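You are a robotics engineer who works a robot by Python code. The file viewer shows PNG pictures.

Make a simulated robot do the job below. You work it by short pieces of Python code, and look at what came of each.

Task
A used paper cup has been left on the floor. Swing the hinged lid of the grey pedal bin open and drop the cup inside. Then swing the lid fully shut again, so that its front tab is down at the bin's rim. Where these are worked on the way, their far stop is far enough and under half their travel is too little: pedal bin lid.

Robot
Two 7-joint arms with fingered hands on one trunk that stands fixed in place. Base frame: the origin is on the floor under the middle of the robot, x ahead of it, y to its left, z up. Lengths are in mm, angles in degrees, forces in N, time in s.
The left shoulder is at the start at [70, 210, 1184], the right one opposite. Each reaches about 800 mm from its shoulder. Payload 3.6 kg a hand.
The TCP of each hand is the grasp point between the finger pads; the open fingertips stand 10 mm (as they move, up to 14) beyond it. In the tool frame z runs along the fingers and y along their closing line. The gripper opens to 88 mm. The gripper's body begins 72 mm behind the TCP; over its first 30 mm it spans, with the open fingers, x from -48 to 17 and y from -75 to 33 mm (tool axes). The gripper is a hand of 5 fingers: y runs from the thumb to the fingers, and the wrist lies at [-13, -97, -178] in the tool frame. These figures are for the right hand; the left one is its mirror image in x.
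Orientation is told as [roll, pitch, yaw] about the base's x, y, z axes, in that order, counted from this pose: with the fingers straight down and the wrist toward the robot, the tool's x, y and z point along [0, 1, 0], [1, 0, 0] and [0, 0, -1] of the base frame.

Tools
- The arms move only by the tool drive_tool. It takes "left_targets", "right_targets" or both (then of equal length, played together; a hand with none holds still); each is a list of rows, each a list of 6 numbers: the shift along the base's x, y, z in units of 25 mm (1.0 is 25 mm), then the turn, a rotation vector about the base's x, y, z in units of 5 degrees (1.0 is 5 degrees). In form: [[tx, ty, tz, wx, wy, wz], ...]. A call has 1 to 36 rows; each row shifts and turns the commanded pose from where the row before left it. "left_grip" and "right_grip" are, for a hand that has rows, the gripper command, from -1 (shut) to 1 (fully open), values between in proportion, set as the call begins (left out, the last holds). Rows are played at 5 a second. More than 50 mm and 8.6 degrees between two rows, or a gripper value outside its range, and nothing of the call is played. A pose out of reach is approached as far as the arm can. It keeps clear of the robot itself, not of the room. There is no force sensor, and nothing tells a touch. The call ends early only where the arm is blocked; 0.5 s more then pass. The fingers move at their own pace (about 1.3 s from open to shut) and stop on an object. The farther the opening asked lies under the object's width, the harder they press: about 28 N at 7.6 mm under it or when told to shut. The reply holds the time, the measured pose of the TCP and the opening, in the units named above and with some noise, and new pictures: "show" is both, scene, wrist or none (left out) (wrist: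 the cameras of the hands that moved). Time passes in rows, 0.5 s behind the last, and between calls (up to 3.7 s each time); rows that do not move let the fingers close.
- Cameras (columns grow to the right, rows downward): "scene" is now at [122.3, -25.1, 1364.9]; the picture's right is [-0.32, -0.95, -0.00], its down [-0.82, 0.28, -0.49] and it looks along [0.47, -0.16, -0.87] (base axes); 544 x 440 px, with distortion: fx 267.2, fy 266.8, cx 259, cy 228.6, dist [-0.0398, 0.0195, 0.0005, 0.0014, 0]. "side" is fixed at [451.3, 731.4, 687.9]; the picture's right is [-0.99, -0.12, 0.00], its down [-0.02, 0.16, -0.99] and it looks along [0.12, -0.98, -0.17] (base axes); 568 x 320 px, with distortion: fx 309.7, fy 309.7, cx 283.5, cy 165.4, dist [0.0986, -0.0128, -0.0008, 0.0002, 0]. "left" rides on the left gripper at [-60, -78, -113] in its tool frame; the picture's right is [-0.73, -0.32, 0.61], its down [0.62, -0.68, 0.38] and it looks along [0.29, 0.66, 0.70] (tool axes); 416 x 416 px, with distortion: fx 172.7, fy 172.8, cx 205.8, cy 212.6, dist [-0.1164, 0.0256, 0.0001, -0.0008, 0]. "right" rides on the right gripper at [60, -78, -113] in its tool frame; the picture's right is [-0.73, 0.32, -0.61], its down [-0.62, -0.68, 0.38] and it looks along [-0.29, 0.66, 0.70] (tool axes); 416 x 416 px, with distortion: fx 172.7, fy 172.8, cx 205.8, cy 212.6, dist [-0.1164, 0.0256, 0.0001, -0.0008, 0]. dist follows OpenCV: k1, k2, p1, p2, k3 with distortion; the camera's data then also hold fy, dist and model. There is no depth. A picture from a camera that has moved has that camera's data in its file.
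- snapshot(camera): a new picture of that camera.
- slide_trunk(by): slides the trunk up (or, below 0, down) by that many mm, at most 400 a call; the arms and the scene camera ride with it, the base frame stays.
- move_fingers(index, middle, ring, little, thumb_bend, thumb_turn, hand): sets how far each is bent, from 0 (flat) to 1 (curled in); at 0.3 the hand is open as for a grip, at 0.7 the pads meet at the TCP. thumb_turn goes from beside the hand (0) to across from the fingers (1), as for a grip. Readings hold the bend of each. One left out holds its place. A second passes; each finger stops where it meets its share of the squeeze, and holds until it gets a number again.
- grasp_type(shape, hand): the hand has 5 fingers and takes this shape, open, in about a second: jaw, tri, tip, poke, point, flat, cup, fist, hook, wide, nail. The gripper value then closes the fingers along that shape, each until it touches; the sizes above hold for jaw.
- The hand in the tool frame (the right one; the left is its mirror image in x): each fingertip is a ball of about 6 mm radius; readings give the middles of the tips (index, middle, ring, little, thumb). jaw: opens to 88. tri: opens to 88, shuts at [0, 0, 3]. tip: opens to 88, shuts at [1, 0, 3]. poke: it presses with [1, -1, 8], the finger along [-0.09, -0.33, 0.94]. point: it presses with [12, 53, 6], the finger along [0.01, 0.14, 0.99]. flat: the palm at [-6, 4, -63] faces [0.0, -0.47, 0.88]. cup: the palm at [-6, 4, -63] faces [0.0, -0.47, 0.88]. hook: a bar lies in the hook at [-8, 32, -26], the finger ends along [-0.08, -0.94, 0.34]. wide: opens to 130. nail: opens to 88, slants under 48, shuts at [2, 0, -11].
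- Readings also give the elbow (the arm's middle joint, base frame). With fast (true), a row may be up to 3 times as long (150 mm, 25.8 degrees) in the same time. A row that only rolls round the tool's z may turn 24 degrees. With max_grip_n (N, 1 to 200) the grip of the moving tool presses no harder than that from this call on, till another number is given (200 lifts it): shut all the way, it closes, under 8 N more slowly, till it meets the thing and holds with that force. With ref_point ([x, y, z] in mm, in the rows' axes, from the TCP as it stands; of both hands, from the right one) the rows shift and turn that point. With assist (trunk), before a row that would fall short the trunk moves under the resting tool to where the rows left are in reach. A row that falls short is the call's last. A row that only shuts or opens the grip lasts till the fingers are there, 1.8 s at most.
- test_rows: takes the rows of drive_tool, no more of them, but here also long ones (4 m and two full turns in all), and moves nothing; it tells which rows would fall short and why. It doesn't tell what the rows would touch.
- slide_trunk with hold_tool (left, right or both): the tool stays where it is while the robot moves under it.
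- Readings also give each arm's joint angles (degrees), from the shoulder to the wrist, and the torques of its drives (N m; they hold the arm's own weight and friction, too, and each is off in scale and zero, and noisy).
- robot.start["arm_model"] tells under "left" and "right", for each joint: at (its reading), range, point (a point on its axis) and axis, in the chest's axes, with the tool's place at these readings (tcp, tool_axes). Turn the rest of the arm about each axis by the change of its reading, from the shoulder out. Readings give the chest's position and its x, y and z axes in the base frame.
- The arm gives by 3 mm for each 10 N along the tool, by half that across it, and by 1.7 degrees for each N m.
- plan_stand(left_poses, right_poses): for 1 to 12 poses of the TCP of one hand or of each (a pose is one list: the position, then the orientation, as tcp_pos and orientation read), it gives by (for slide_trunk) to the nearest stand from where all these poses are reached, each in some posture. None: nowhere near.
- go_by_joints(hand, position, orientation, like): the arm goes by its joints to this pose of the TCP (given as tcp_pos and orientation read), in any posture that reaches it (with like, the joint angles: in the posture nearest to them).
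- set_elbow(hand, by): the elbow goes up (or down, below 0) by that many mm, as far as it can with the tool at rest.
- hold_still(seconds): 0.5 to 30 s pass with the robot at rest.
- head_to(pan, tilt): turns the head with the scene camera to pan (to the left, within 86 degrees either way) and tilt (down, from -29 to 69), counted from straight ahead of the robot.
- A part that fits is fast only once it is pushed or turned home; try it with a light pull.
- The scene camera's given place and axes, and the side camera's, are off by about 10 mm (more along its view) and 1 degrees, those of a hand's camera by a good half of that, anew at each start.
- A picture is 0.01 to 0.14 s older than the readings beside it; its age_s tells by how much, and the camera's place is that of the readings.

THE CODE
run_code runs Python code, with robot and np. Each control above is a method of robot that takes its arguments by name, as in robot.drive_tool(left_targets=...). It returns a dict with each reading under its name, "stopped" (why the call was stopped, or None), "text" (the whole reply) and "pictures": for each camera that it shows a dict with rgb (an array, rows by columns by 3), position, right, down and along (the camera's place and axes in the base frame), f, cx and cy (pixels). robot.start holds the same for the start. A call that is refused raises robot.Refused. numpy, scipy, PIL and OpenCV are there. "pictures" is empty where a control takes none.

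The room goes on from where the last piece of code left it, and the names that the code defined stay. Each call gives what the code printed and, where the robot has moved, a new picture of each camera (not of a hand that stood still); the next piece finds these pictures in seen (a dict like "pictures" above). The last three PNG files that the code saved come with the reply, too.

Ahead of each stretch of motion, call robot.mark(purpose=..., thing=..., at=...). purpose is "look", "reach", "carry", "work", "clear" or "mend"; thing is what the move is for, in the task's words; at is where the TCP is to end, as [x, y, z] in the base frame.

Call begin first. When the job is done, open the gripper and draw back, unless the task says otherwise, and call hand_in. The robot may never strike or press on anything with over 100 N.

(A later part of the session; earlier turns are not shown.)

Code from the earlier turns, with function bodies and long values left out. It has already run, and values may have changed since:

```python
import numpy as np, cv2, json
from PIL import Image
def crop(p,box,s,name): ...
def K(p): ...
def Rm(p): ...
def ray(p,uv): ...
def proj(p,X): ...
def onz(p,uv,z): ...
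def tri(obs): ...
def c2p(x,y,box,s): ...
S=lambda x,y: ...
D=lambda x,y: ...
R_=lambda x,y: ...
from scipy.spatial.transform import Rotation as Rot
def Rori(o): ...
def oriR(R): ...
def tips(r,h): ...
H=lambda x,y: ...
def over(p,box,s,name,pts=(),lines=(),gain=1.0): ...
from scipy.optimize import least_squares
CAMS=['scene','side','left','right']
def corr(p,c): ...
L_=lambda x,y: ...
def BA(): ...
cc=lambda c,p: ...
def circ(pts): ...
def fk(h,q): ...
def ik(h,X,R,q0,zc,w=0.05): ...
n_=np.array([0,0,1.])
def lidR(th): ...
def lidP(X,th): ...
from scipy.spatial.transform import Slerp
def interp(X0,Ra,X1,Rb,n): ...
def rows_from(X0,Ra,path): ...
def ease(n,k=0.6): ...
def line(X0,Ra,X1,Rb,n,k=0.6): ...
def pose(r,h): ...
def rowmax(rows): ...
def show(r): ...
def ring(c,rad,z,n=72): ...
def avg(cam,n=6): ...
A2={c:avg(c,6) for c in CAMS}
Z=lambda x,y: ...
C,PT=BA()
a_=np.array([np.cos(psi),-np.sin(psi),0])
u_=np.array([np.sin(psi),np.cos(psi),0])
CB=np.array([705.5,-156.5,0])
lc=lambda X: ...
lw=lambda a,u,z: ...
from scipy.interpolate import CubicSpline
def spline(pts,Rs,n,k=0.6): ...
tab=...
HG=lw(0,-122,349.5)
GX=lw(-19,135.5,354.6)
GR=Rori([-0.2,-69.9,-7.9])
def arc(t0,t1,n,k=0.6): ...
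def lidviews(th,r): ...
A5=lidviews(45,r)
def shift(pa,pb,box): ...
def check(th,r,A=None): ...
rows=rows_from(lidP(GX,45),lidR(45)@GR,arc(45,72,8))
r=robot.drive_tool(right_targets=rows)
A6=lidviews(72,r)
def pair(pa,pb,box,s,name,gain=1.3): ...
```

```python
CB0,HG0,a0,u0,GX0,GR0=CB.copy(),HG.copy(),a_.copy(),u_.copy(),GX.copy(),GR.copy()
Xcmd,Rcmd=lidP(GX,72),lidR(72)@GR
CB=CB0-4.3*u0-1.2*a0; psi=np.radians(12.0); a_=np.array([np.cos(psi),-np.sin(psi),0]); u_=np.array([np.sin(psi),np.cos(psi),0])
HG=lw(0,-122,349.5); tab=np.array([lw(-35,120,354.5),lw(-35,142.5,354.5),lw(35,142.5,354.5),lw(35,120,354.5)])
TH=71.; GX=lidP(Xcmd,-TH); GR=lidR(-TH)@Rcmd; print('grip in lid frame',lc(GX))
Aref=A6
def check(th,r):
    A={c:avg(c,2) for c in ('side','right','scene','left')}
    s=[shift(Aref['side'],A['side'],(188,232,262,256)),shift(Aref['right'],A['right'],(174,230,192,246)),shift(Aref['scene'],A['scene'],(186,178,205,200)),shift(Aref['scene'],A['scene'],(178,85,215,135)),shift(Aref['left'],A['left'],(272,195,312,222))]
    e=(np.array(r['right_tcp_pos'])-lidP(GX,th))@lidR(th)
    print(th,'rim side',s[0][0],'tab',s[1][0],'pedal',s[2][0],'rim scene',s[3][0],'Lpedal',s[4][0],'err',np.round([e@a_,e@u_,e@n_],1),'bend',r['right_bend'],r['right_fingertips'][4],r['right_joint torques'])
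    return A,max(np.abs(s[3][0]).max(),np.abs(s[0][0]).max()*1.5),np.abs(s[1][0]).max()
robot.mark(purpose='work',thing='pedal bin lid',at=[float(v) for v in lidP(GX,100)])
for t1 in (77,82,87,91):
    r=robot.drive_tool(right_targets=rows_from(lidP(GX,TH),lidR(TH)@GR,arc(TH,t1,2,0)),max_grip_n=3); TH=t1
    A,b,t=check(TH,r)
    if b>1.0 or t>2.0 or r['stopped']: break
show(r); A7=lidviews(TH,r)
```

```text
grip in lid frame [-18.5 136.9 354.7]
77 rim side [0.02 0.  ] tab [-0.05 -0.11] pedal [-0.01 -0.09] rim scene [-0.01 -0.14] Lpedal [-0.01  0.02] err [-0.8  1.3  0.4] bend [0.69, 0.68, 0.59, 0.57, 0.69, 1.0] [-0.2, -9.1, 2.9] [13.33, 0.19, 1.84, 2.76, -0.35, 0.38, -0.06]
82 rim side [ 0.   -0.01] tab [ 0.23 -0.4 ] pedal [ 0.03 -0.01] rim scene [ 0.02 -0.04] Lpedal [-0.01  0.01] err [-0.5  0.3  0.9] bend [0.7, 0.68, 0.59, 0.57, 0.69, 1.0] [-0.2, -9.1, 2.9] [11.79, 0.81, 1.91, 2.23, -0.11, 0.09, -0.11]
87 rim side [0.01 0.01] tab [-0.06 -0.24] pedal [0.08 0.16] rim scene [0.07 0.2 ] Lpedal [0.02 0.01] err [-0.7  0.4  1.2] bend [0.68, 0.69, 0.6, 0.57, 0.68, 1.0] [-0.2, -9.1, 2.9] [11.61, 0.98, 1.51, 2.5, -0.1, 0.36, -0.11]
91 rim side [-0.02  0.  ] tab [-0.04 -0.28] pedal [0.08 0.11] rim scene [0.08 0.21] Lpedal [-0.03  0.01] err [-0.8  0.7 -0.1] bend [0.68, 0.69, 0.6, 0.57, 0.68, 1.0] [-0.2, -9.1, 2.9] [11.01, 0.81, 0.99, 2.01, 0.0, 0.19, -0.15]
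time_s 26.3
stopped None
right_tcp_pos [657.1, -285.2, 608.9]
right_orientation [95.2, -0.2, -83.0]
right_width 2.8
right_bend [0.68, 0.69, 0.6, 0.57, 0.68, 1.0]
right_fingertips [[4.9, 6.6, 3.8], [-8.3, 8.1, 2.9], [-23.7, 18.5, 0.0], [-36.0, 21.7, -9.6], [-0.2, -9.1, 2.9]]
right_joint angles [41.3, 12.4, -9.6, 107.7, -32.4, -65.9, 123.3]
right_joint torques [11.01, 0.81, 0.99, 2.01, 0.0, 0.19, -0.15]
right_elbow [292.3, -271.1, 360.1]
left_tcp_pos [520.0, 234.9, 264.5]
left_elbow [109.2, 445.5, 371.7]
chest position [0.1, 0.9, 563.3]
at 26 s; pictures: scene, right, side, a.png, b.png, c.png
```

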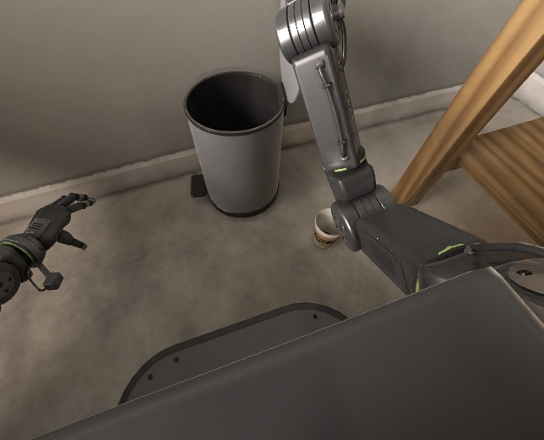

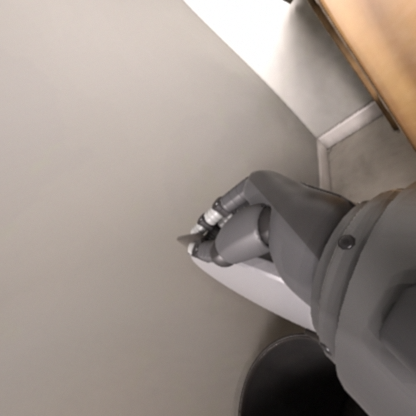

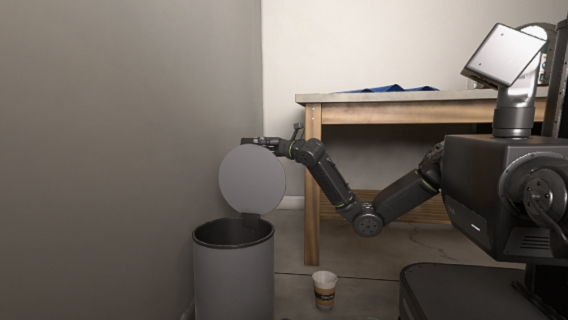

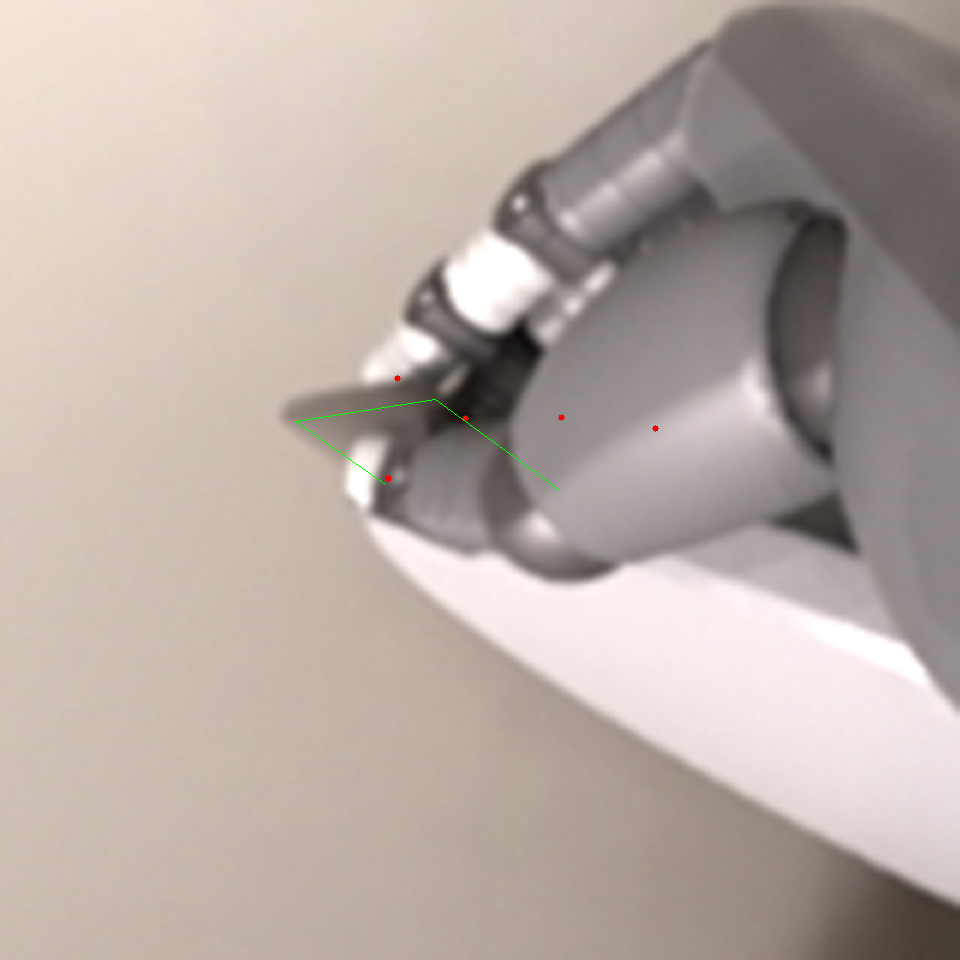

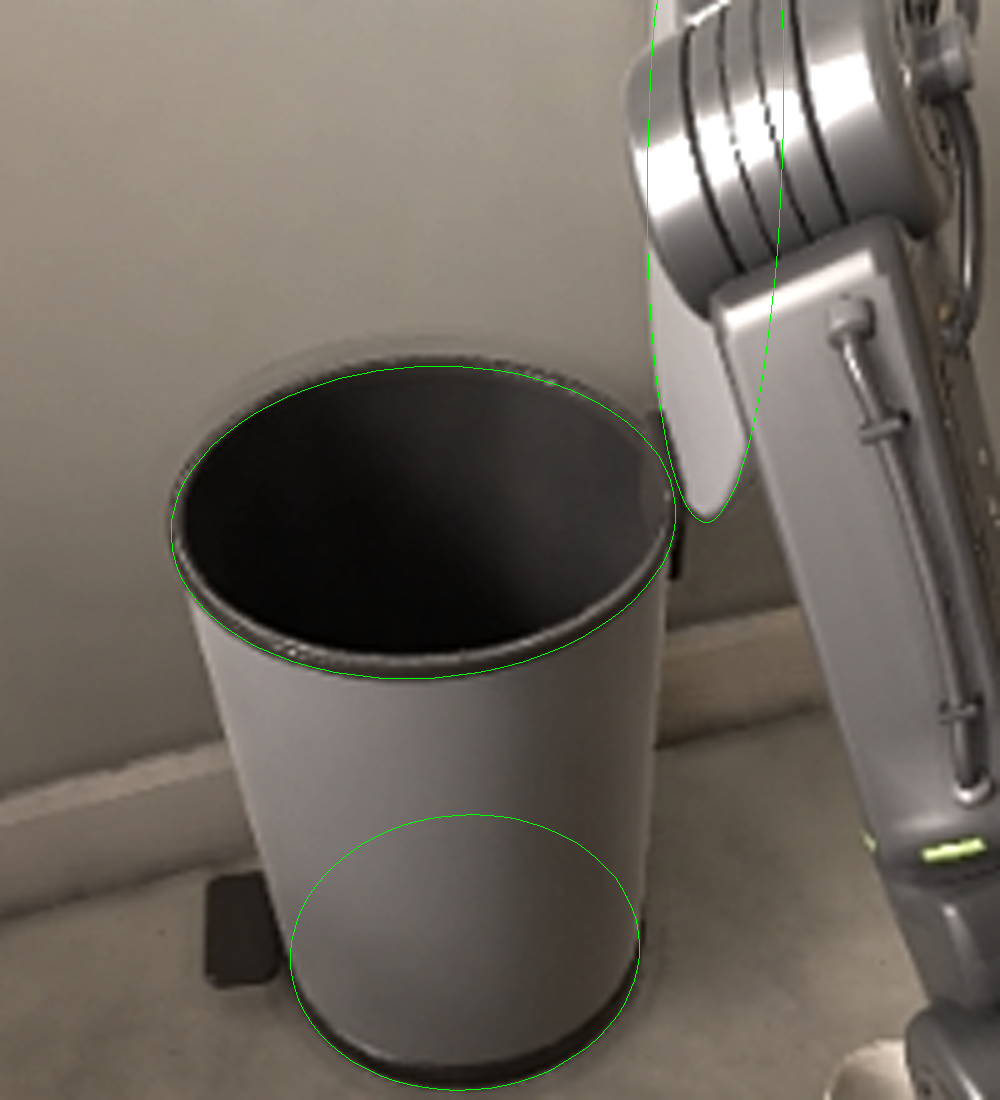

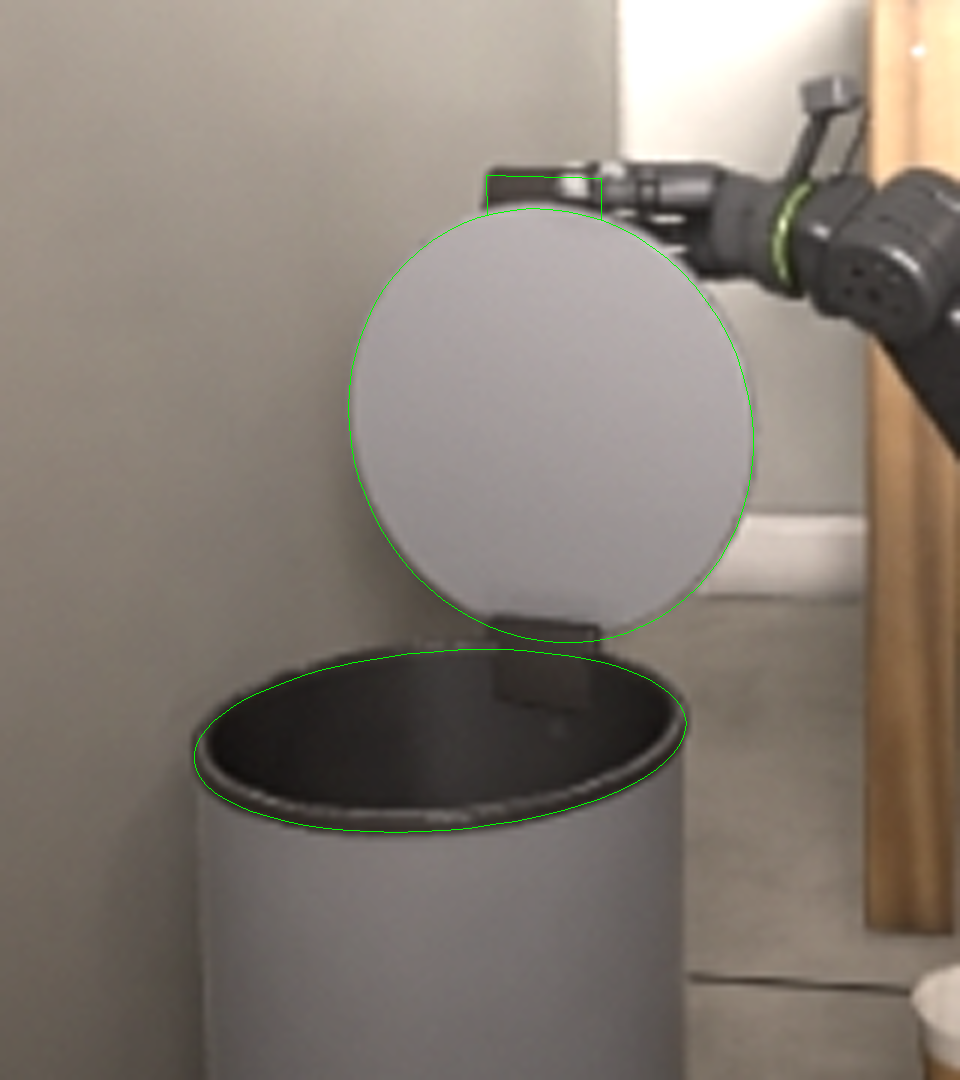

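```python
for t1 in (95,99,103,107):
    r=robot.drive_tool(right_targets=rows_from(lidP(GX,TH),lidR(TH)@GR,arc(TH,t1,2,0))); TH=t1
    A,b,t=check(TH,r)
    if b>0.8 or t>1.8 or r['stopped']: break
show(r); A8=lidviews(TH,r)
```

```text
95 rim side [-0.01 -0.01] tab [-0.16 -0.17] pedal [0.07 0.14] rim scene [0.09 0.2 ] Lpedal [0.02 0.05] err [-1.1  0.5 -2. ] bend [0.69, 0.7, 0.6, 0.57, 0.68, 1.0] [-0.2, -9.1, 2.9] [11.2, 1.9, 1.9, 2.33, -0.26, -0.36, -0.14]
99 rim side [ 5.96 -1.96] tab [-4.81  4.58] pedal [1.08 5.73] rim scene [3.04 2.16] Lpedal [ 6.36 -0.24] err [-0.3  1.1 -2.2] bend [0.71, 0.69, 0.6, 0.58, 0.69, 1.0] [1.1, -11.8, 3.4] [12.43, 4.05, 3.17, 2.58, -0.88, -0.13, -0.02]
time_s 28.1
stopped None
right_tcp_pos [650.5, -318.5, 605.8]
right_orientation [97.7, 7.6, -82.8]
right_width 2.3
right_bend [0.71, 0.69, 0.6, 0.58, 0.69, 1.0]
right_fingertips [[5.9, 3.4, 1.9], [-8.8, 7.2, 1.7], [-23.1, 17.8, 0.3], [-36.0, 21.7, -9.6], [1.1, -11.8, 3.4]]
right_joint angles [40.1, 13.0, -4.2, 108.8, -27.4, -65.9, 126.1]
right_joint torques [12.43, 4.05, 3.17, 2.58, -0.88, -0.13, -0.02]
right_elbow [282.7, -276.8, 352.2]
left_tcp_pos [520.1, 234.8, 264.4]
left_elbow [109.2, 445.5, 371.7]
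chest position [1.3, 1.4, 565.0]
at 28 s; pictures: scene, right, side, a.png, b.png, c.png
```

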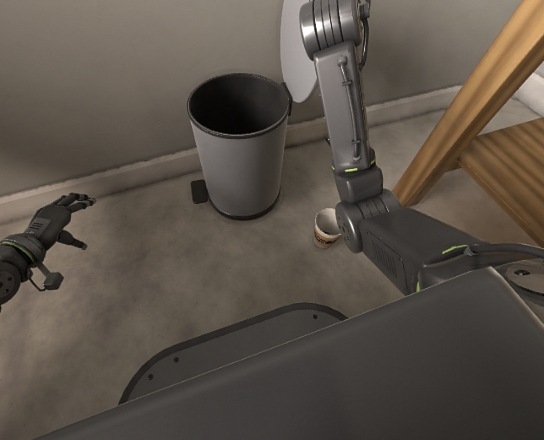

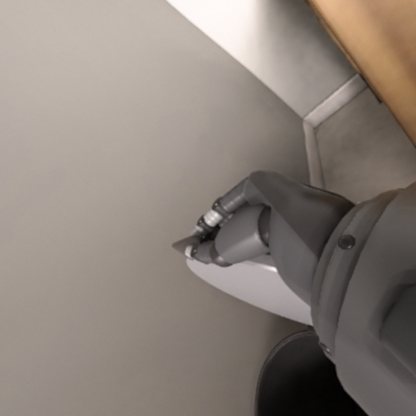

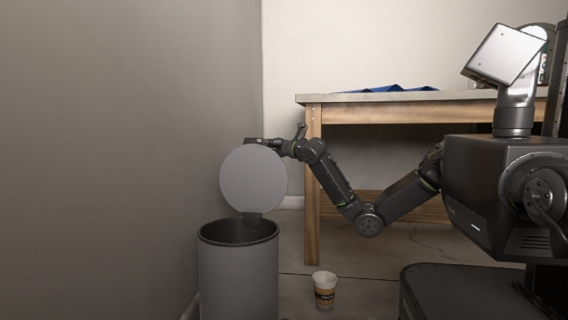

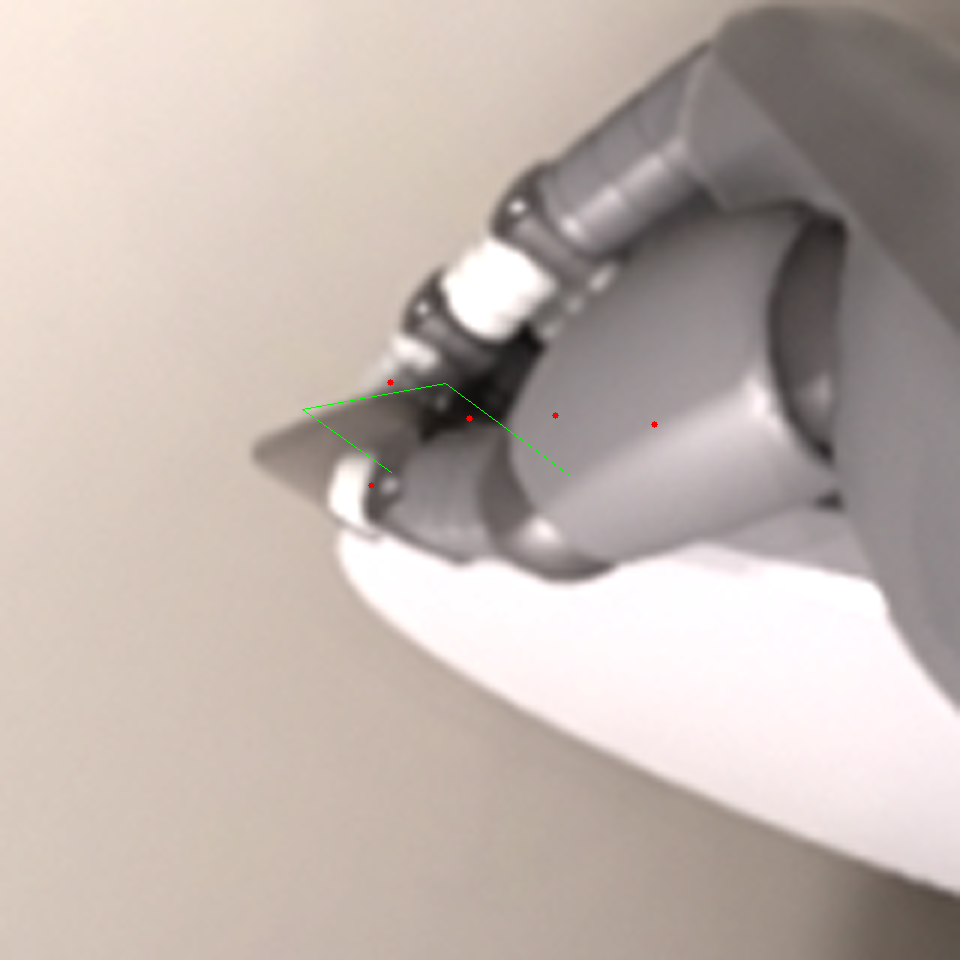

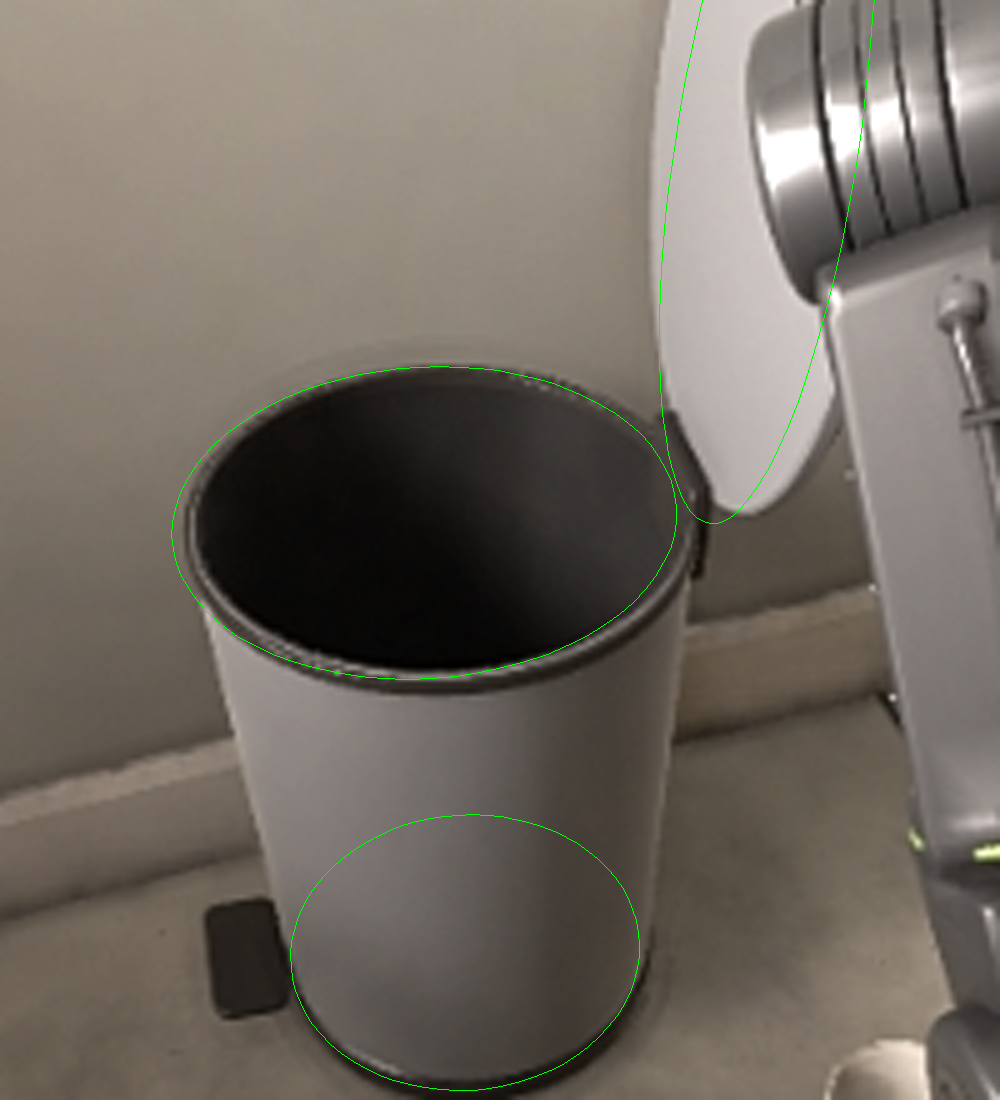

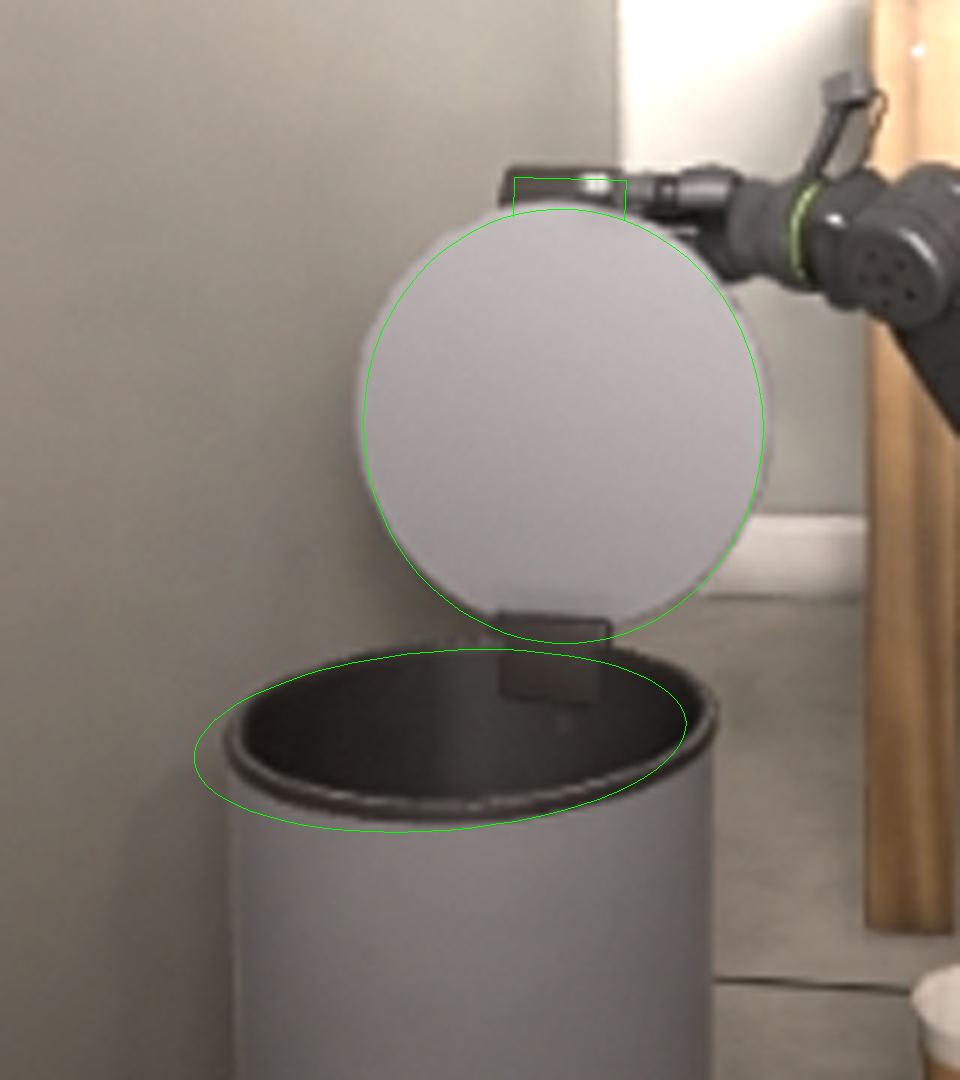

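```python
from scipy.ndimage import map_coordinates
def gray(p): return cv2.GaussianBlur(cv2.cvtColor(p['rgb'].astype(np.uint8),cv2.COLOR_RGB2GRAY).astype(np.float32),(0,0),0.5)
CB7,a7,u7=CB.copy(),a_.copy(),u_.copy()
ped=[onz(cc('scene',A7['scene']),c2p(*q,(150,0),5),22) for q in [(205,877),(207,985),(275,985),(262,873)]]
print([lc(x) for x in ped])
def seg(A,B,n): return np.array([A+(B-A)*t for t in np.linspace(.2,.8,n)])
def curves(c):
    L=[]
    t=np.linspace(0,2*np.pi,72,endpoint=False); cs=np.c_[np.cos(t),np.sin(t),0*t]; tg=np.c_[-np.sin(t),np.cos(t),0*t]
    v=cc(c,A7[c])['position']-CB7; v[2]=0; v/=np.linalg.norm(v)
    m=np.ones(72,bool) if c!='left' else cs@v>0.2
    m&=cs@u7>-0.85
    L.append((CB7+122*cs[m]+345*n_,tg[m]))
    if c!='side':
        m=(cs@v>0.35)&(cs@u7<0.8); L.append((CB7+121*cs[m]+6*n_,tg[m]))
        for i,j in ((0,1),(1,2),(3,0)):
            if c=='left' and i==3: continue
            d=ped[j]-ped[i]; L.append((seg(ped[i],ped[j],6),np.tile(d/np.linalg.norm(d),(6,1))))
    return np.vstack([l[0] for l in L]),np.vstack([l[1] for l in L])
def mv(X,x): return (X-CB7)@Rot.from_rotvec(np.radians(x[3:])).as_matrix().T+CB7+x[:3]
def fitbin(A,x0,cams=('scene','side','left'),flat=False):
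    x=np.array(x0,float); s=np.arange(-4,4.01,.5)
    for it,rng in enumerate((4,2.5,1.5)):
        obs=[]
        for c in cams:
            X,Tg=curves(c); p0=cc(c,A7[c]); p1=cc(c,A[c]); g0,g1=gray(p0),gray(p1)
            def nrm(p,X,X2):
                u=proj(p,X); d=proj(p,X2)-u; d/=np.linalg.norm(d,axis=1)[:,None]; return u,np.c_[-d[:,1],d[:,0]]
            u0_,n0=nrm(p0,X,X+Tg); u1,n1=nrm(p1,mv(X,x),mv(X+Tg,x))
            for i in range(len(X)):
                pr=lambda g,u,n,o:map_coordinates(g,[u[1]+n[1]*(s+o),u[0]+n[0]*(s+o)],order=1,mode='nearest')
                a=pr(g0,u0_[i],n0[i],0); a=a-a.mean()
                if a.std()<4: continue
                os_=np.arange(-rng,rng+.01,.1); sc=[]
                for o in os_:
                    b=pr(g1,u1[i],n1[i],o); b=b-b.mean(); sc.append(a@b/np.linalg.norm(a)/(np.linalg.norm(b)+1e-6))
                k=int(np.argmax(sc))
                if sc[k]>0.93 and 0<k<len(os_)-1: obs.append((c,X[i],u1[i]+n1[i]*os_[k],n1[i]))
        def f(x):
            r=[]
            for c in cams:
                o=[q for q in obs if q[0]==c]
                if o: r+=list(((proj(cc(c,A[c]),mv(np.array([q[1] for q in o]),x))-np.array([q[2] for q in o]))*np.array([q[3] for q in o])).sum(1))
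            if flat: r+=list(10*x[2:5])
            return np.array(r)
        sol=least_squares(f,x,loss='soft_l1',f_scale=.3); x=sol.x
    print('n',len(obs),'rms',np.sqrt((sol.fun**2).mean()).round(2),'dx,dy,dz,rx,ry,rz',x.round(2)); return x
x8=fitbin(A8,[-12,-8,0,0,0,7])
x5=fitbin(A5,[2,4,0,0,0,-1])
Ls=[mv(ring(CB7,123,340),x8),mv(ring(CB7,123,0),x8),mv(np.array(ped),x8)]
over(cc('scene',A8['scene']),(150,0,350,230),4,'a.png',[],Ls,gain=1.2)
over(cc('left',A8['left']),(200,0,400,230),4,'b.png',[],Ls,gain=1.2)
```

```text
[array([ 66.4, 178.1,  22. ]), array([-30.3, 176.3,  22. ]), array([-36.5, 130.5,  22. ]), array([ 64.5, 137.6,  22. ])]
n 210 rms 0.28 dx,dy,dz,rx,ry,rz [-13.68  -1.09   2.18   0.75  -0.25   6.02]
n 165 rms 0.26 dx,dy,dz,rx,ry,rz [ 0.92  4.31  0.26 -0.   -0.03 -1.97]
at 28 s; pictures: a.png, b.png
```

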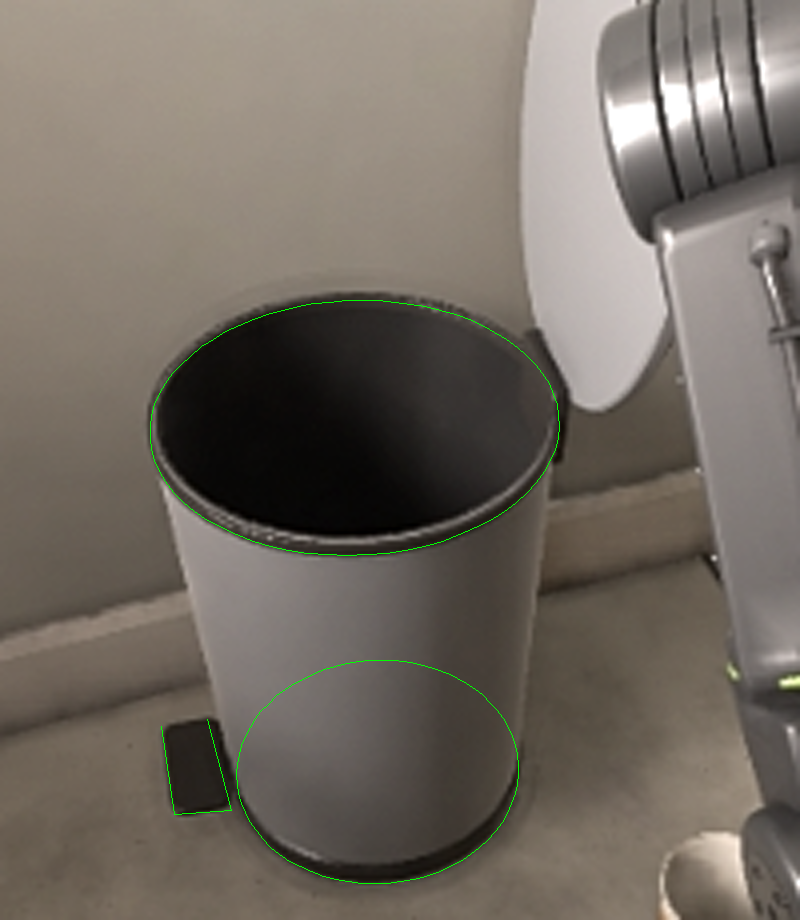

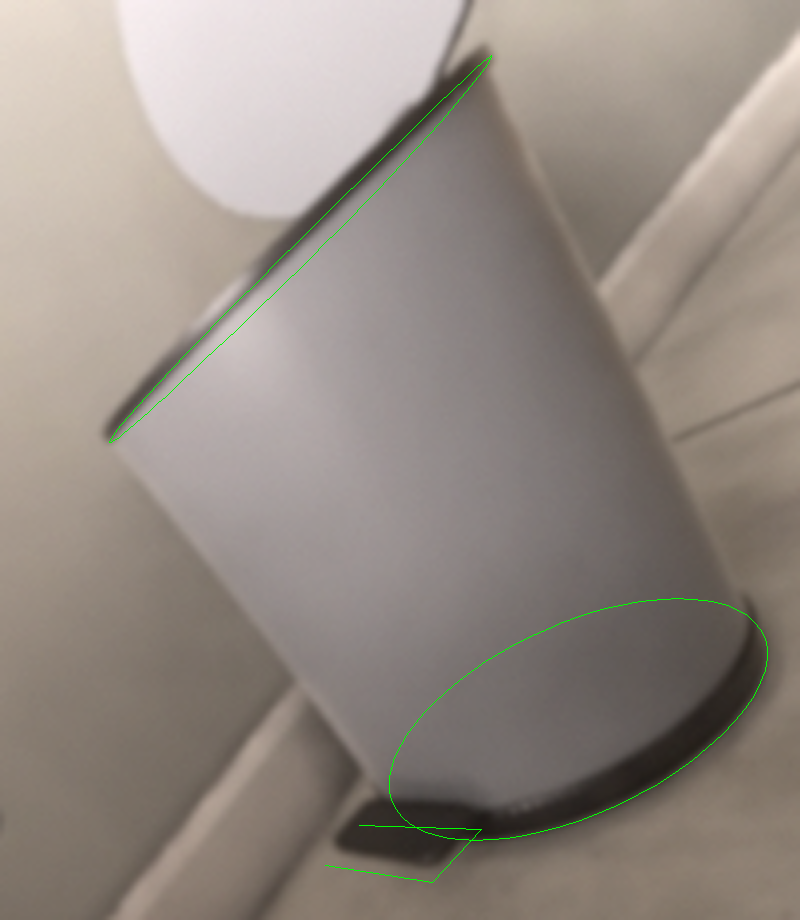

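```python
Xcmd,Rcmd=lidP(GX,TH),lidR(TH)@GR
X1=Xcmd+9*u_
robot.mark(purpose='clear',thing='pedal bin lid',at=[float(v) for v in X1])
r=robot.drive_tool(right_targets=rows_from(Xcmd,Rcmd,line(Xcmd,Rcmd,X1,Rcmd,4)),right_grip=0.1); Xcmd=X1
show(r); r9=r
A9={c:avg(c,3) for c in CAMS}
x9=fitbin(A9,[-13.5,-1,0,0,0,6])
def setbin(x):
    global CB,psi,a_,u_,HG,tab
    CB=CB7+np.array([x[0],x[1],0]); psi=np.radians(11.3-x[5]); a_=np.array([np.cos(psi),-np.sin(psi),0]); u_=np.array([np.sin(psi),np.cos(psi),0])
    HG=lw(0,-122,350.5); tab=np.array([lw(-35,120,354.5),lw(-35,142.5,354.5),lw(35,142.5,354.5),lw(35,120,354.5)])
setbin(x9); print(CB,np.degrees(psi))
_=lidviews(95,r)
```

```text
time_s 29.4
stopped None
right_tcp_pos [652.8, -312.3, 604.0]
right_orientation [97.7, 7.7, -82.8]
right_width 48.5
right_bend [0.48, 0.48, 0.48, 0.48, 0.48, 1.0]
right_fingertips [[5.5, 29.2, 4.1], [-9.1, 29.7, 3.5], [-22.8, 30.5, -0.5], [-36.0, 33.2, -10.0], [0.4, -30.6, 1.9]]
right_joint angles [40.2, 12.0, -4.8, 108.5, -28.6, -66.1, 126.4]
right_joint torques [12.92, 1.9, 1.33, 4.18, -0.31, 0.69, -0.12]
right_elbow [285.9, -275.6, 355.4]
left_tcp_pos [521.2, 234.4, 263.8]
left_elbow [109.2, 445.5, 371.7]
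chest position [1.3, 1.0, 564.9]
n 214 rms 0.27 dx,dy,dz,rx,ry,rz [-14.27  -0.8    0.47  -0.18   0.17   5.69]
[ 689.09202015 -161.2176739     0.        ] 5.608541394559913
at 29 s; pictures: scene, right, side, a.png, b.png, c.png
```

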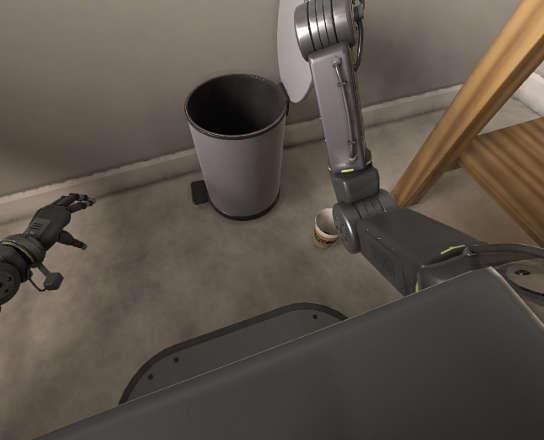

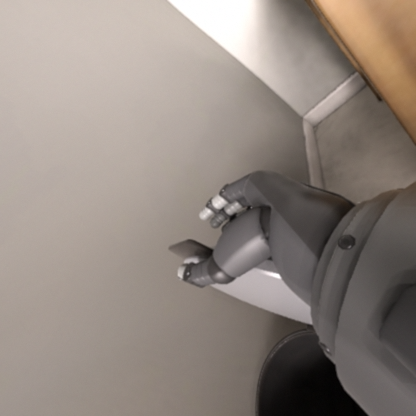

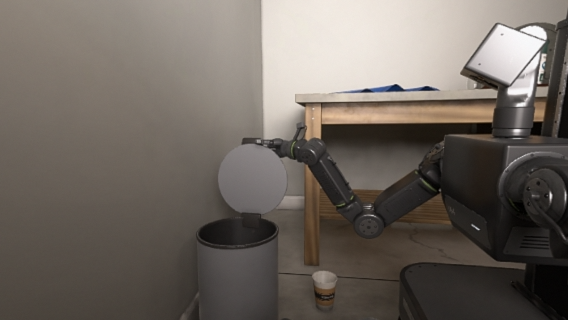

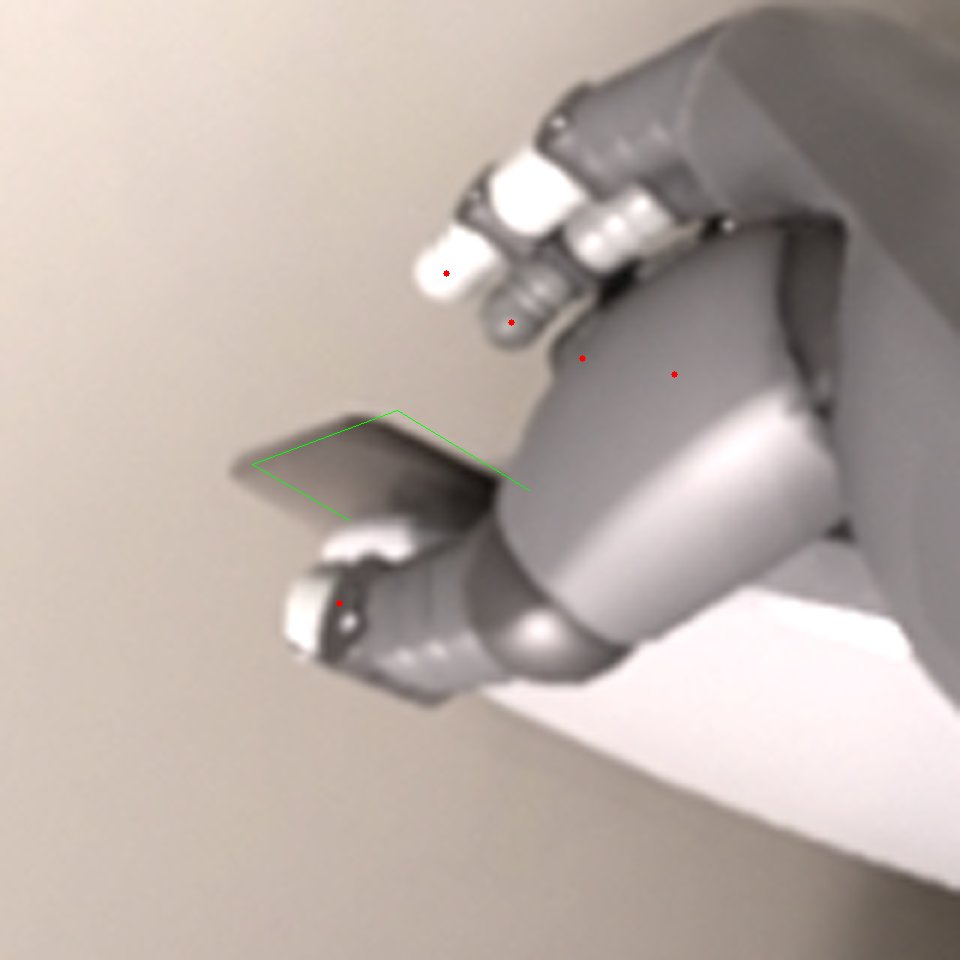

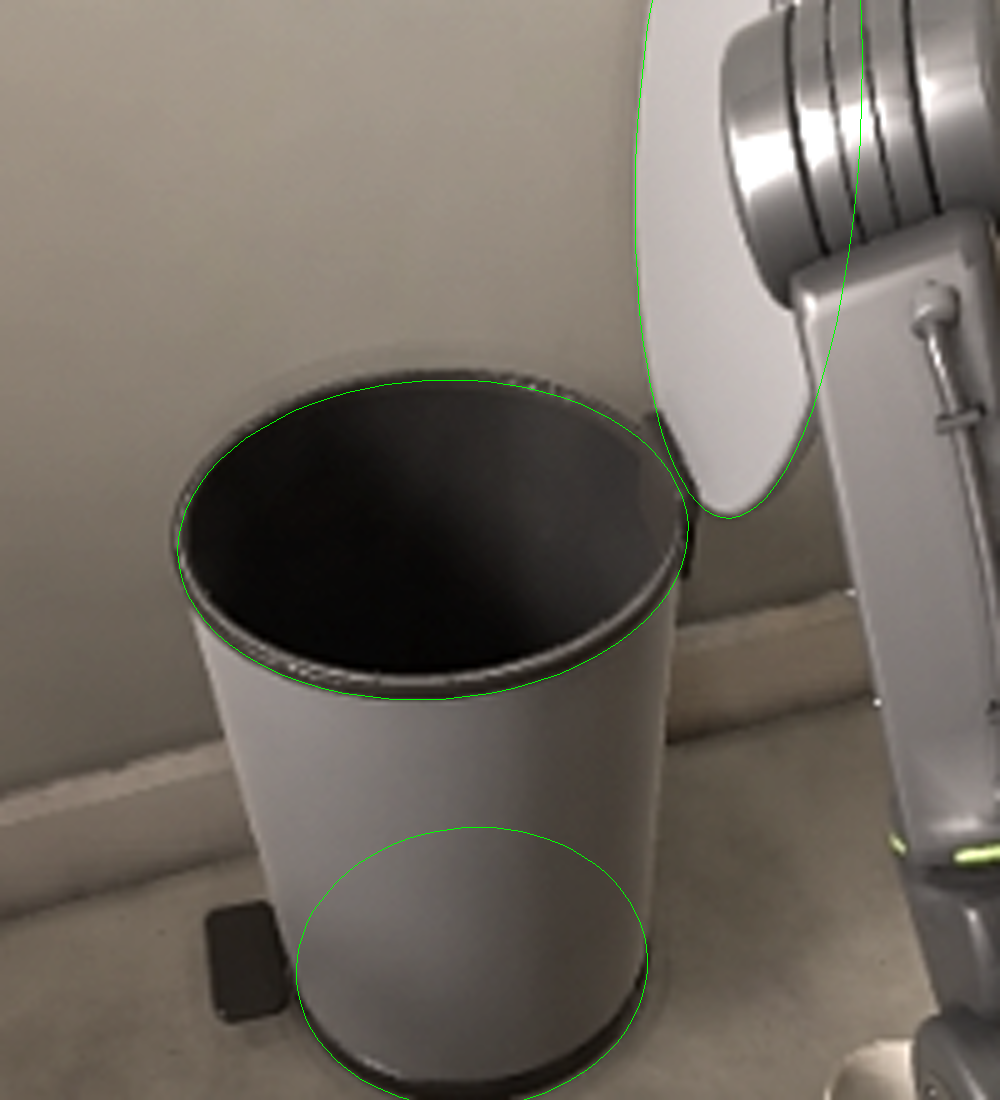

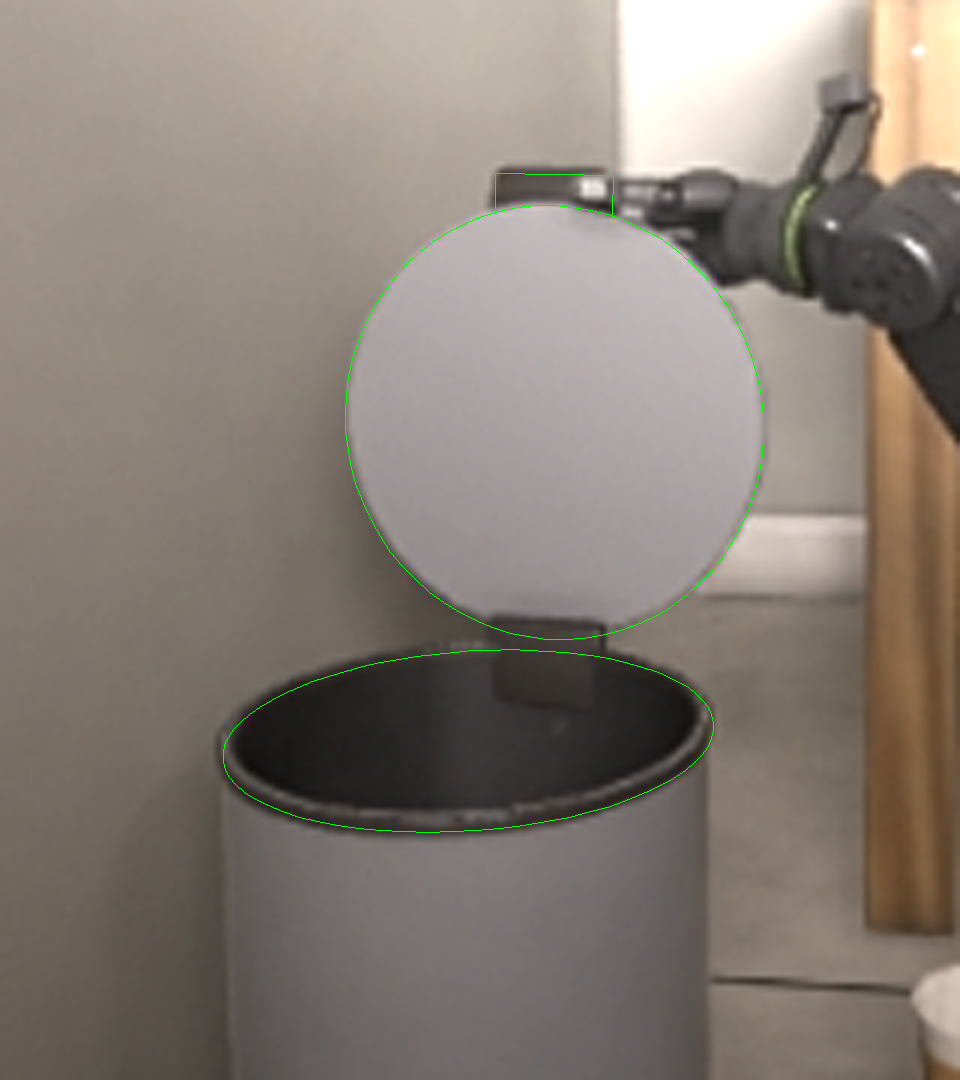

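```python
cupc=PT['cup'].copy()
Lc=[ring(cupc,45,110),ring(cupc,30,0)]
over(cc('scene',A9['scene']),(300,195,360,260),14,'a.png',[],Lc,gain=1.2)
over(cc('side',A9['side']),(300,260,350,320),14,'b.png',[],Lc,gain=1.2)
def spl2(pts,Rs,ts,n,k=0.5):
    from scipy.spatial.transform import RotationSpline
    ts=np.array(ts,float); cs=CubicSpline(ts,np.array(pts,float),bc_type='natural'); rs=RotationSpline(ts,Rot.from_matrix(Rs))
    return [(cs(t),rs(min(t,1)).as_matrix()) for t in ease(n,k)]
def handpts(X,R,w=80):
    P_=[[x,y,z] for x in(-48,20) for y,z in((w,-5),(w,9),(w-15,-45),(33,-72),(-75,-102),(-w,-5),(-w,9))]+[[60,-78,-113],[-13,-97,-178]]
    return X+np.array(P_)@R.T
def lid_dist(Pp,th=95):
    q=np.array([lc(lidP(x,-th)) for x in Pp]); rr=np.hypot(q[:,0],q[:,1]); dz=np.maximum(np.maximum(350-q[:,2],q[:,2]-(362+26*np.clip(1-(rr/125)**2,0,1))),0)
    return np.hypot(np.maximum(rr-125,0),dz)
def sim(path,q,zc=565,every=2):
    for i,(X,R) in enumerate(path):
        q,e,pts=ik('right',X,R,q,zc)
        fa=np.array([pts[3]+(pts[5]-pts[3])*t for t in np.linspace(0,1,8)])
        if i%every==every-1: print(i,X.round(),q.round(),round(e,1),'el',pts[3].round(),'wr',pts[5].round(),'hand-lid',lid_dist(handpts(X,R)).min().round(),'arm-lid',lid_dist(fa).min().round())
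    return q
Rcup=Rori([0,-5,-15]); sl=Slerp([0,1],Rot.from_matrix([Rcmd,Rcup]))
ABOVE=np.array([cupc[0]-2,cupc[1]-2,175])
pts=[Xcmd,Xcmd-70*a_+[0,0,2],[495,-308,545],[440,-330,370],ABOVE]
path=spl2(pts,[sl(t).as_matrix() for t in (0,0.04,0.35,0.8,1)],[0,.18,.43,.73,1],24)
rows=rows_from(Xcmd,Rcmd,path); print(rowmax(rows)); qn=sim(path,np.array(r['right_joint angles']))
print(robot.test_rows(right_targets=rows+[[0,0,-3.6,0,0,0]])['text'])
```

```text
(np.float64(33.8), np.float64(10.0))
1 [ 632. -309.  607.] [ 38.  13.  -5. 114. -27. -69. 124.] 0.0 el [ 279. -275.  348.] wr [ 446. -233.  585.] hand-lid 42.0 arm-lid 142.0
3 [ 606. -307.  608.] [ 36.  13.  -4. 120. -26. -73. 121.] 0.0 el [ 270. -280.  341.] wr [ 418. -232.  588.] hand-lid 51.0 arm-lid 167.0
5 [ 574. -304.  604.] [ 33.  16.  -3. 128. -21. -78. 116.] 0.0 el [ 254. -295.  333.] wr [ 383. -237.  590.] hand-lid 68.0 arm-lid 197.0
7 [ 539. -304.  589.] [ 29.  10.   6. 137. -13. -81.  95.] 0.1 el [ 241. -265.  315.] wr [ 342. -254.  589.] hand-lid 72.0 arm-lid 231.0
9 [ 505. -306.  558.] [ 35. -23.  28. 142.  -8. -81.  40.] 14.0 el [ 256. -104.  344.] wr [ 311. -274.  575.] hand-lid 82.0 arm-lid 255.0
11 [ 477. -312.  512.] [ 26. -23.  31. 144.  -0. -81.  23.] 47.3 el [ 220. -105.  317.] wr [ 298. -283.  536.] hand-lid 71.0 arm-lid 258.0
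13 [ 457. -321.  453.] [ -4.  55.  18. 144.  32. -80.  81.] 0.1 el [  88. -466.  394.] wr [ 283. -323.  558.] hand-lid 66.0 arm-lid 278.0
15 [ 443. -328.  388.] [-13.  57.  17. 141.  32. -75.  70.] 0.0 el [  63. -474.  405.] wr [ 290. -330.  521.] hand-lid 74.0 arm-lid 266.0
17 [ 433. -333.  323.] [-18.  58.  11. 137.  27. -70.  64.] 0.0 el [  50. -474.  407.] wr [ 296. -330.  472.] hand-lid 101.0 arm-lid 257.0
19 [ 427. -336.  263.] [-19.  57.   3. 132.  20. -66.  61.] 0.0 el [  45. -468.  398.] wr [ 300. -328.  422.] hand-lid 130.0 arm-lid 256.0
21 [ 422. -338.  213.] [-18.  54.  -5. 127.  15. -63.  57.] 0.0 el [  44. -459.  385.] wr [ 304. -325.  377.] hand-lid 164.0 arm-lid 261.0
23 [ 419. -339.  175.] [-16.  52. -10. 122.  12. -60.  55.] 0.0 el [  46. -451.  374.] wr [ 307. -322.  344.] hand-lid 194.0 arm-lid 267.0
right hand would fall short: row 10, 11, 12, 13, 14, 15, 16, 17, 18, 19, 20, 21, 22, 23, 24, 25 (row 10: the arm would meet the robot's body; short by 23.0 mm and 8.0 degrees; another posture of the arm reaches the last pose; with assist the robot looks for a place from which the rows are in reach)
right fingertips at the last pose, as now bent (base frame): [[450.0, -343.0, 84.0], [446.0, -356.0, 85.0], [444.0, -370.0, 88.0], [441.0, -383.0, 98.0], [390.0, -331.0, 80.0]]
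at 29 s; pictures: scene, side, a.png, b.png
```

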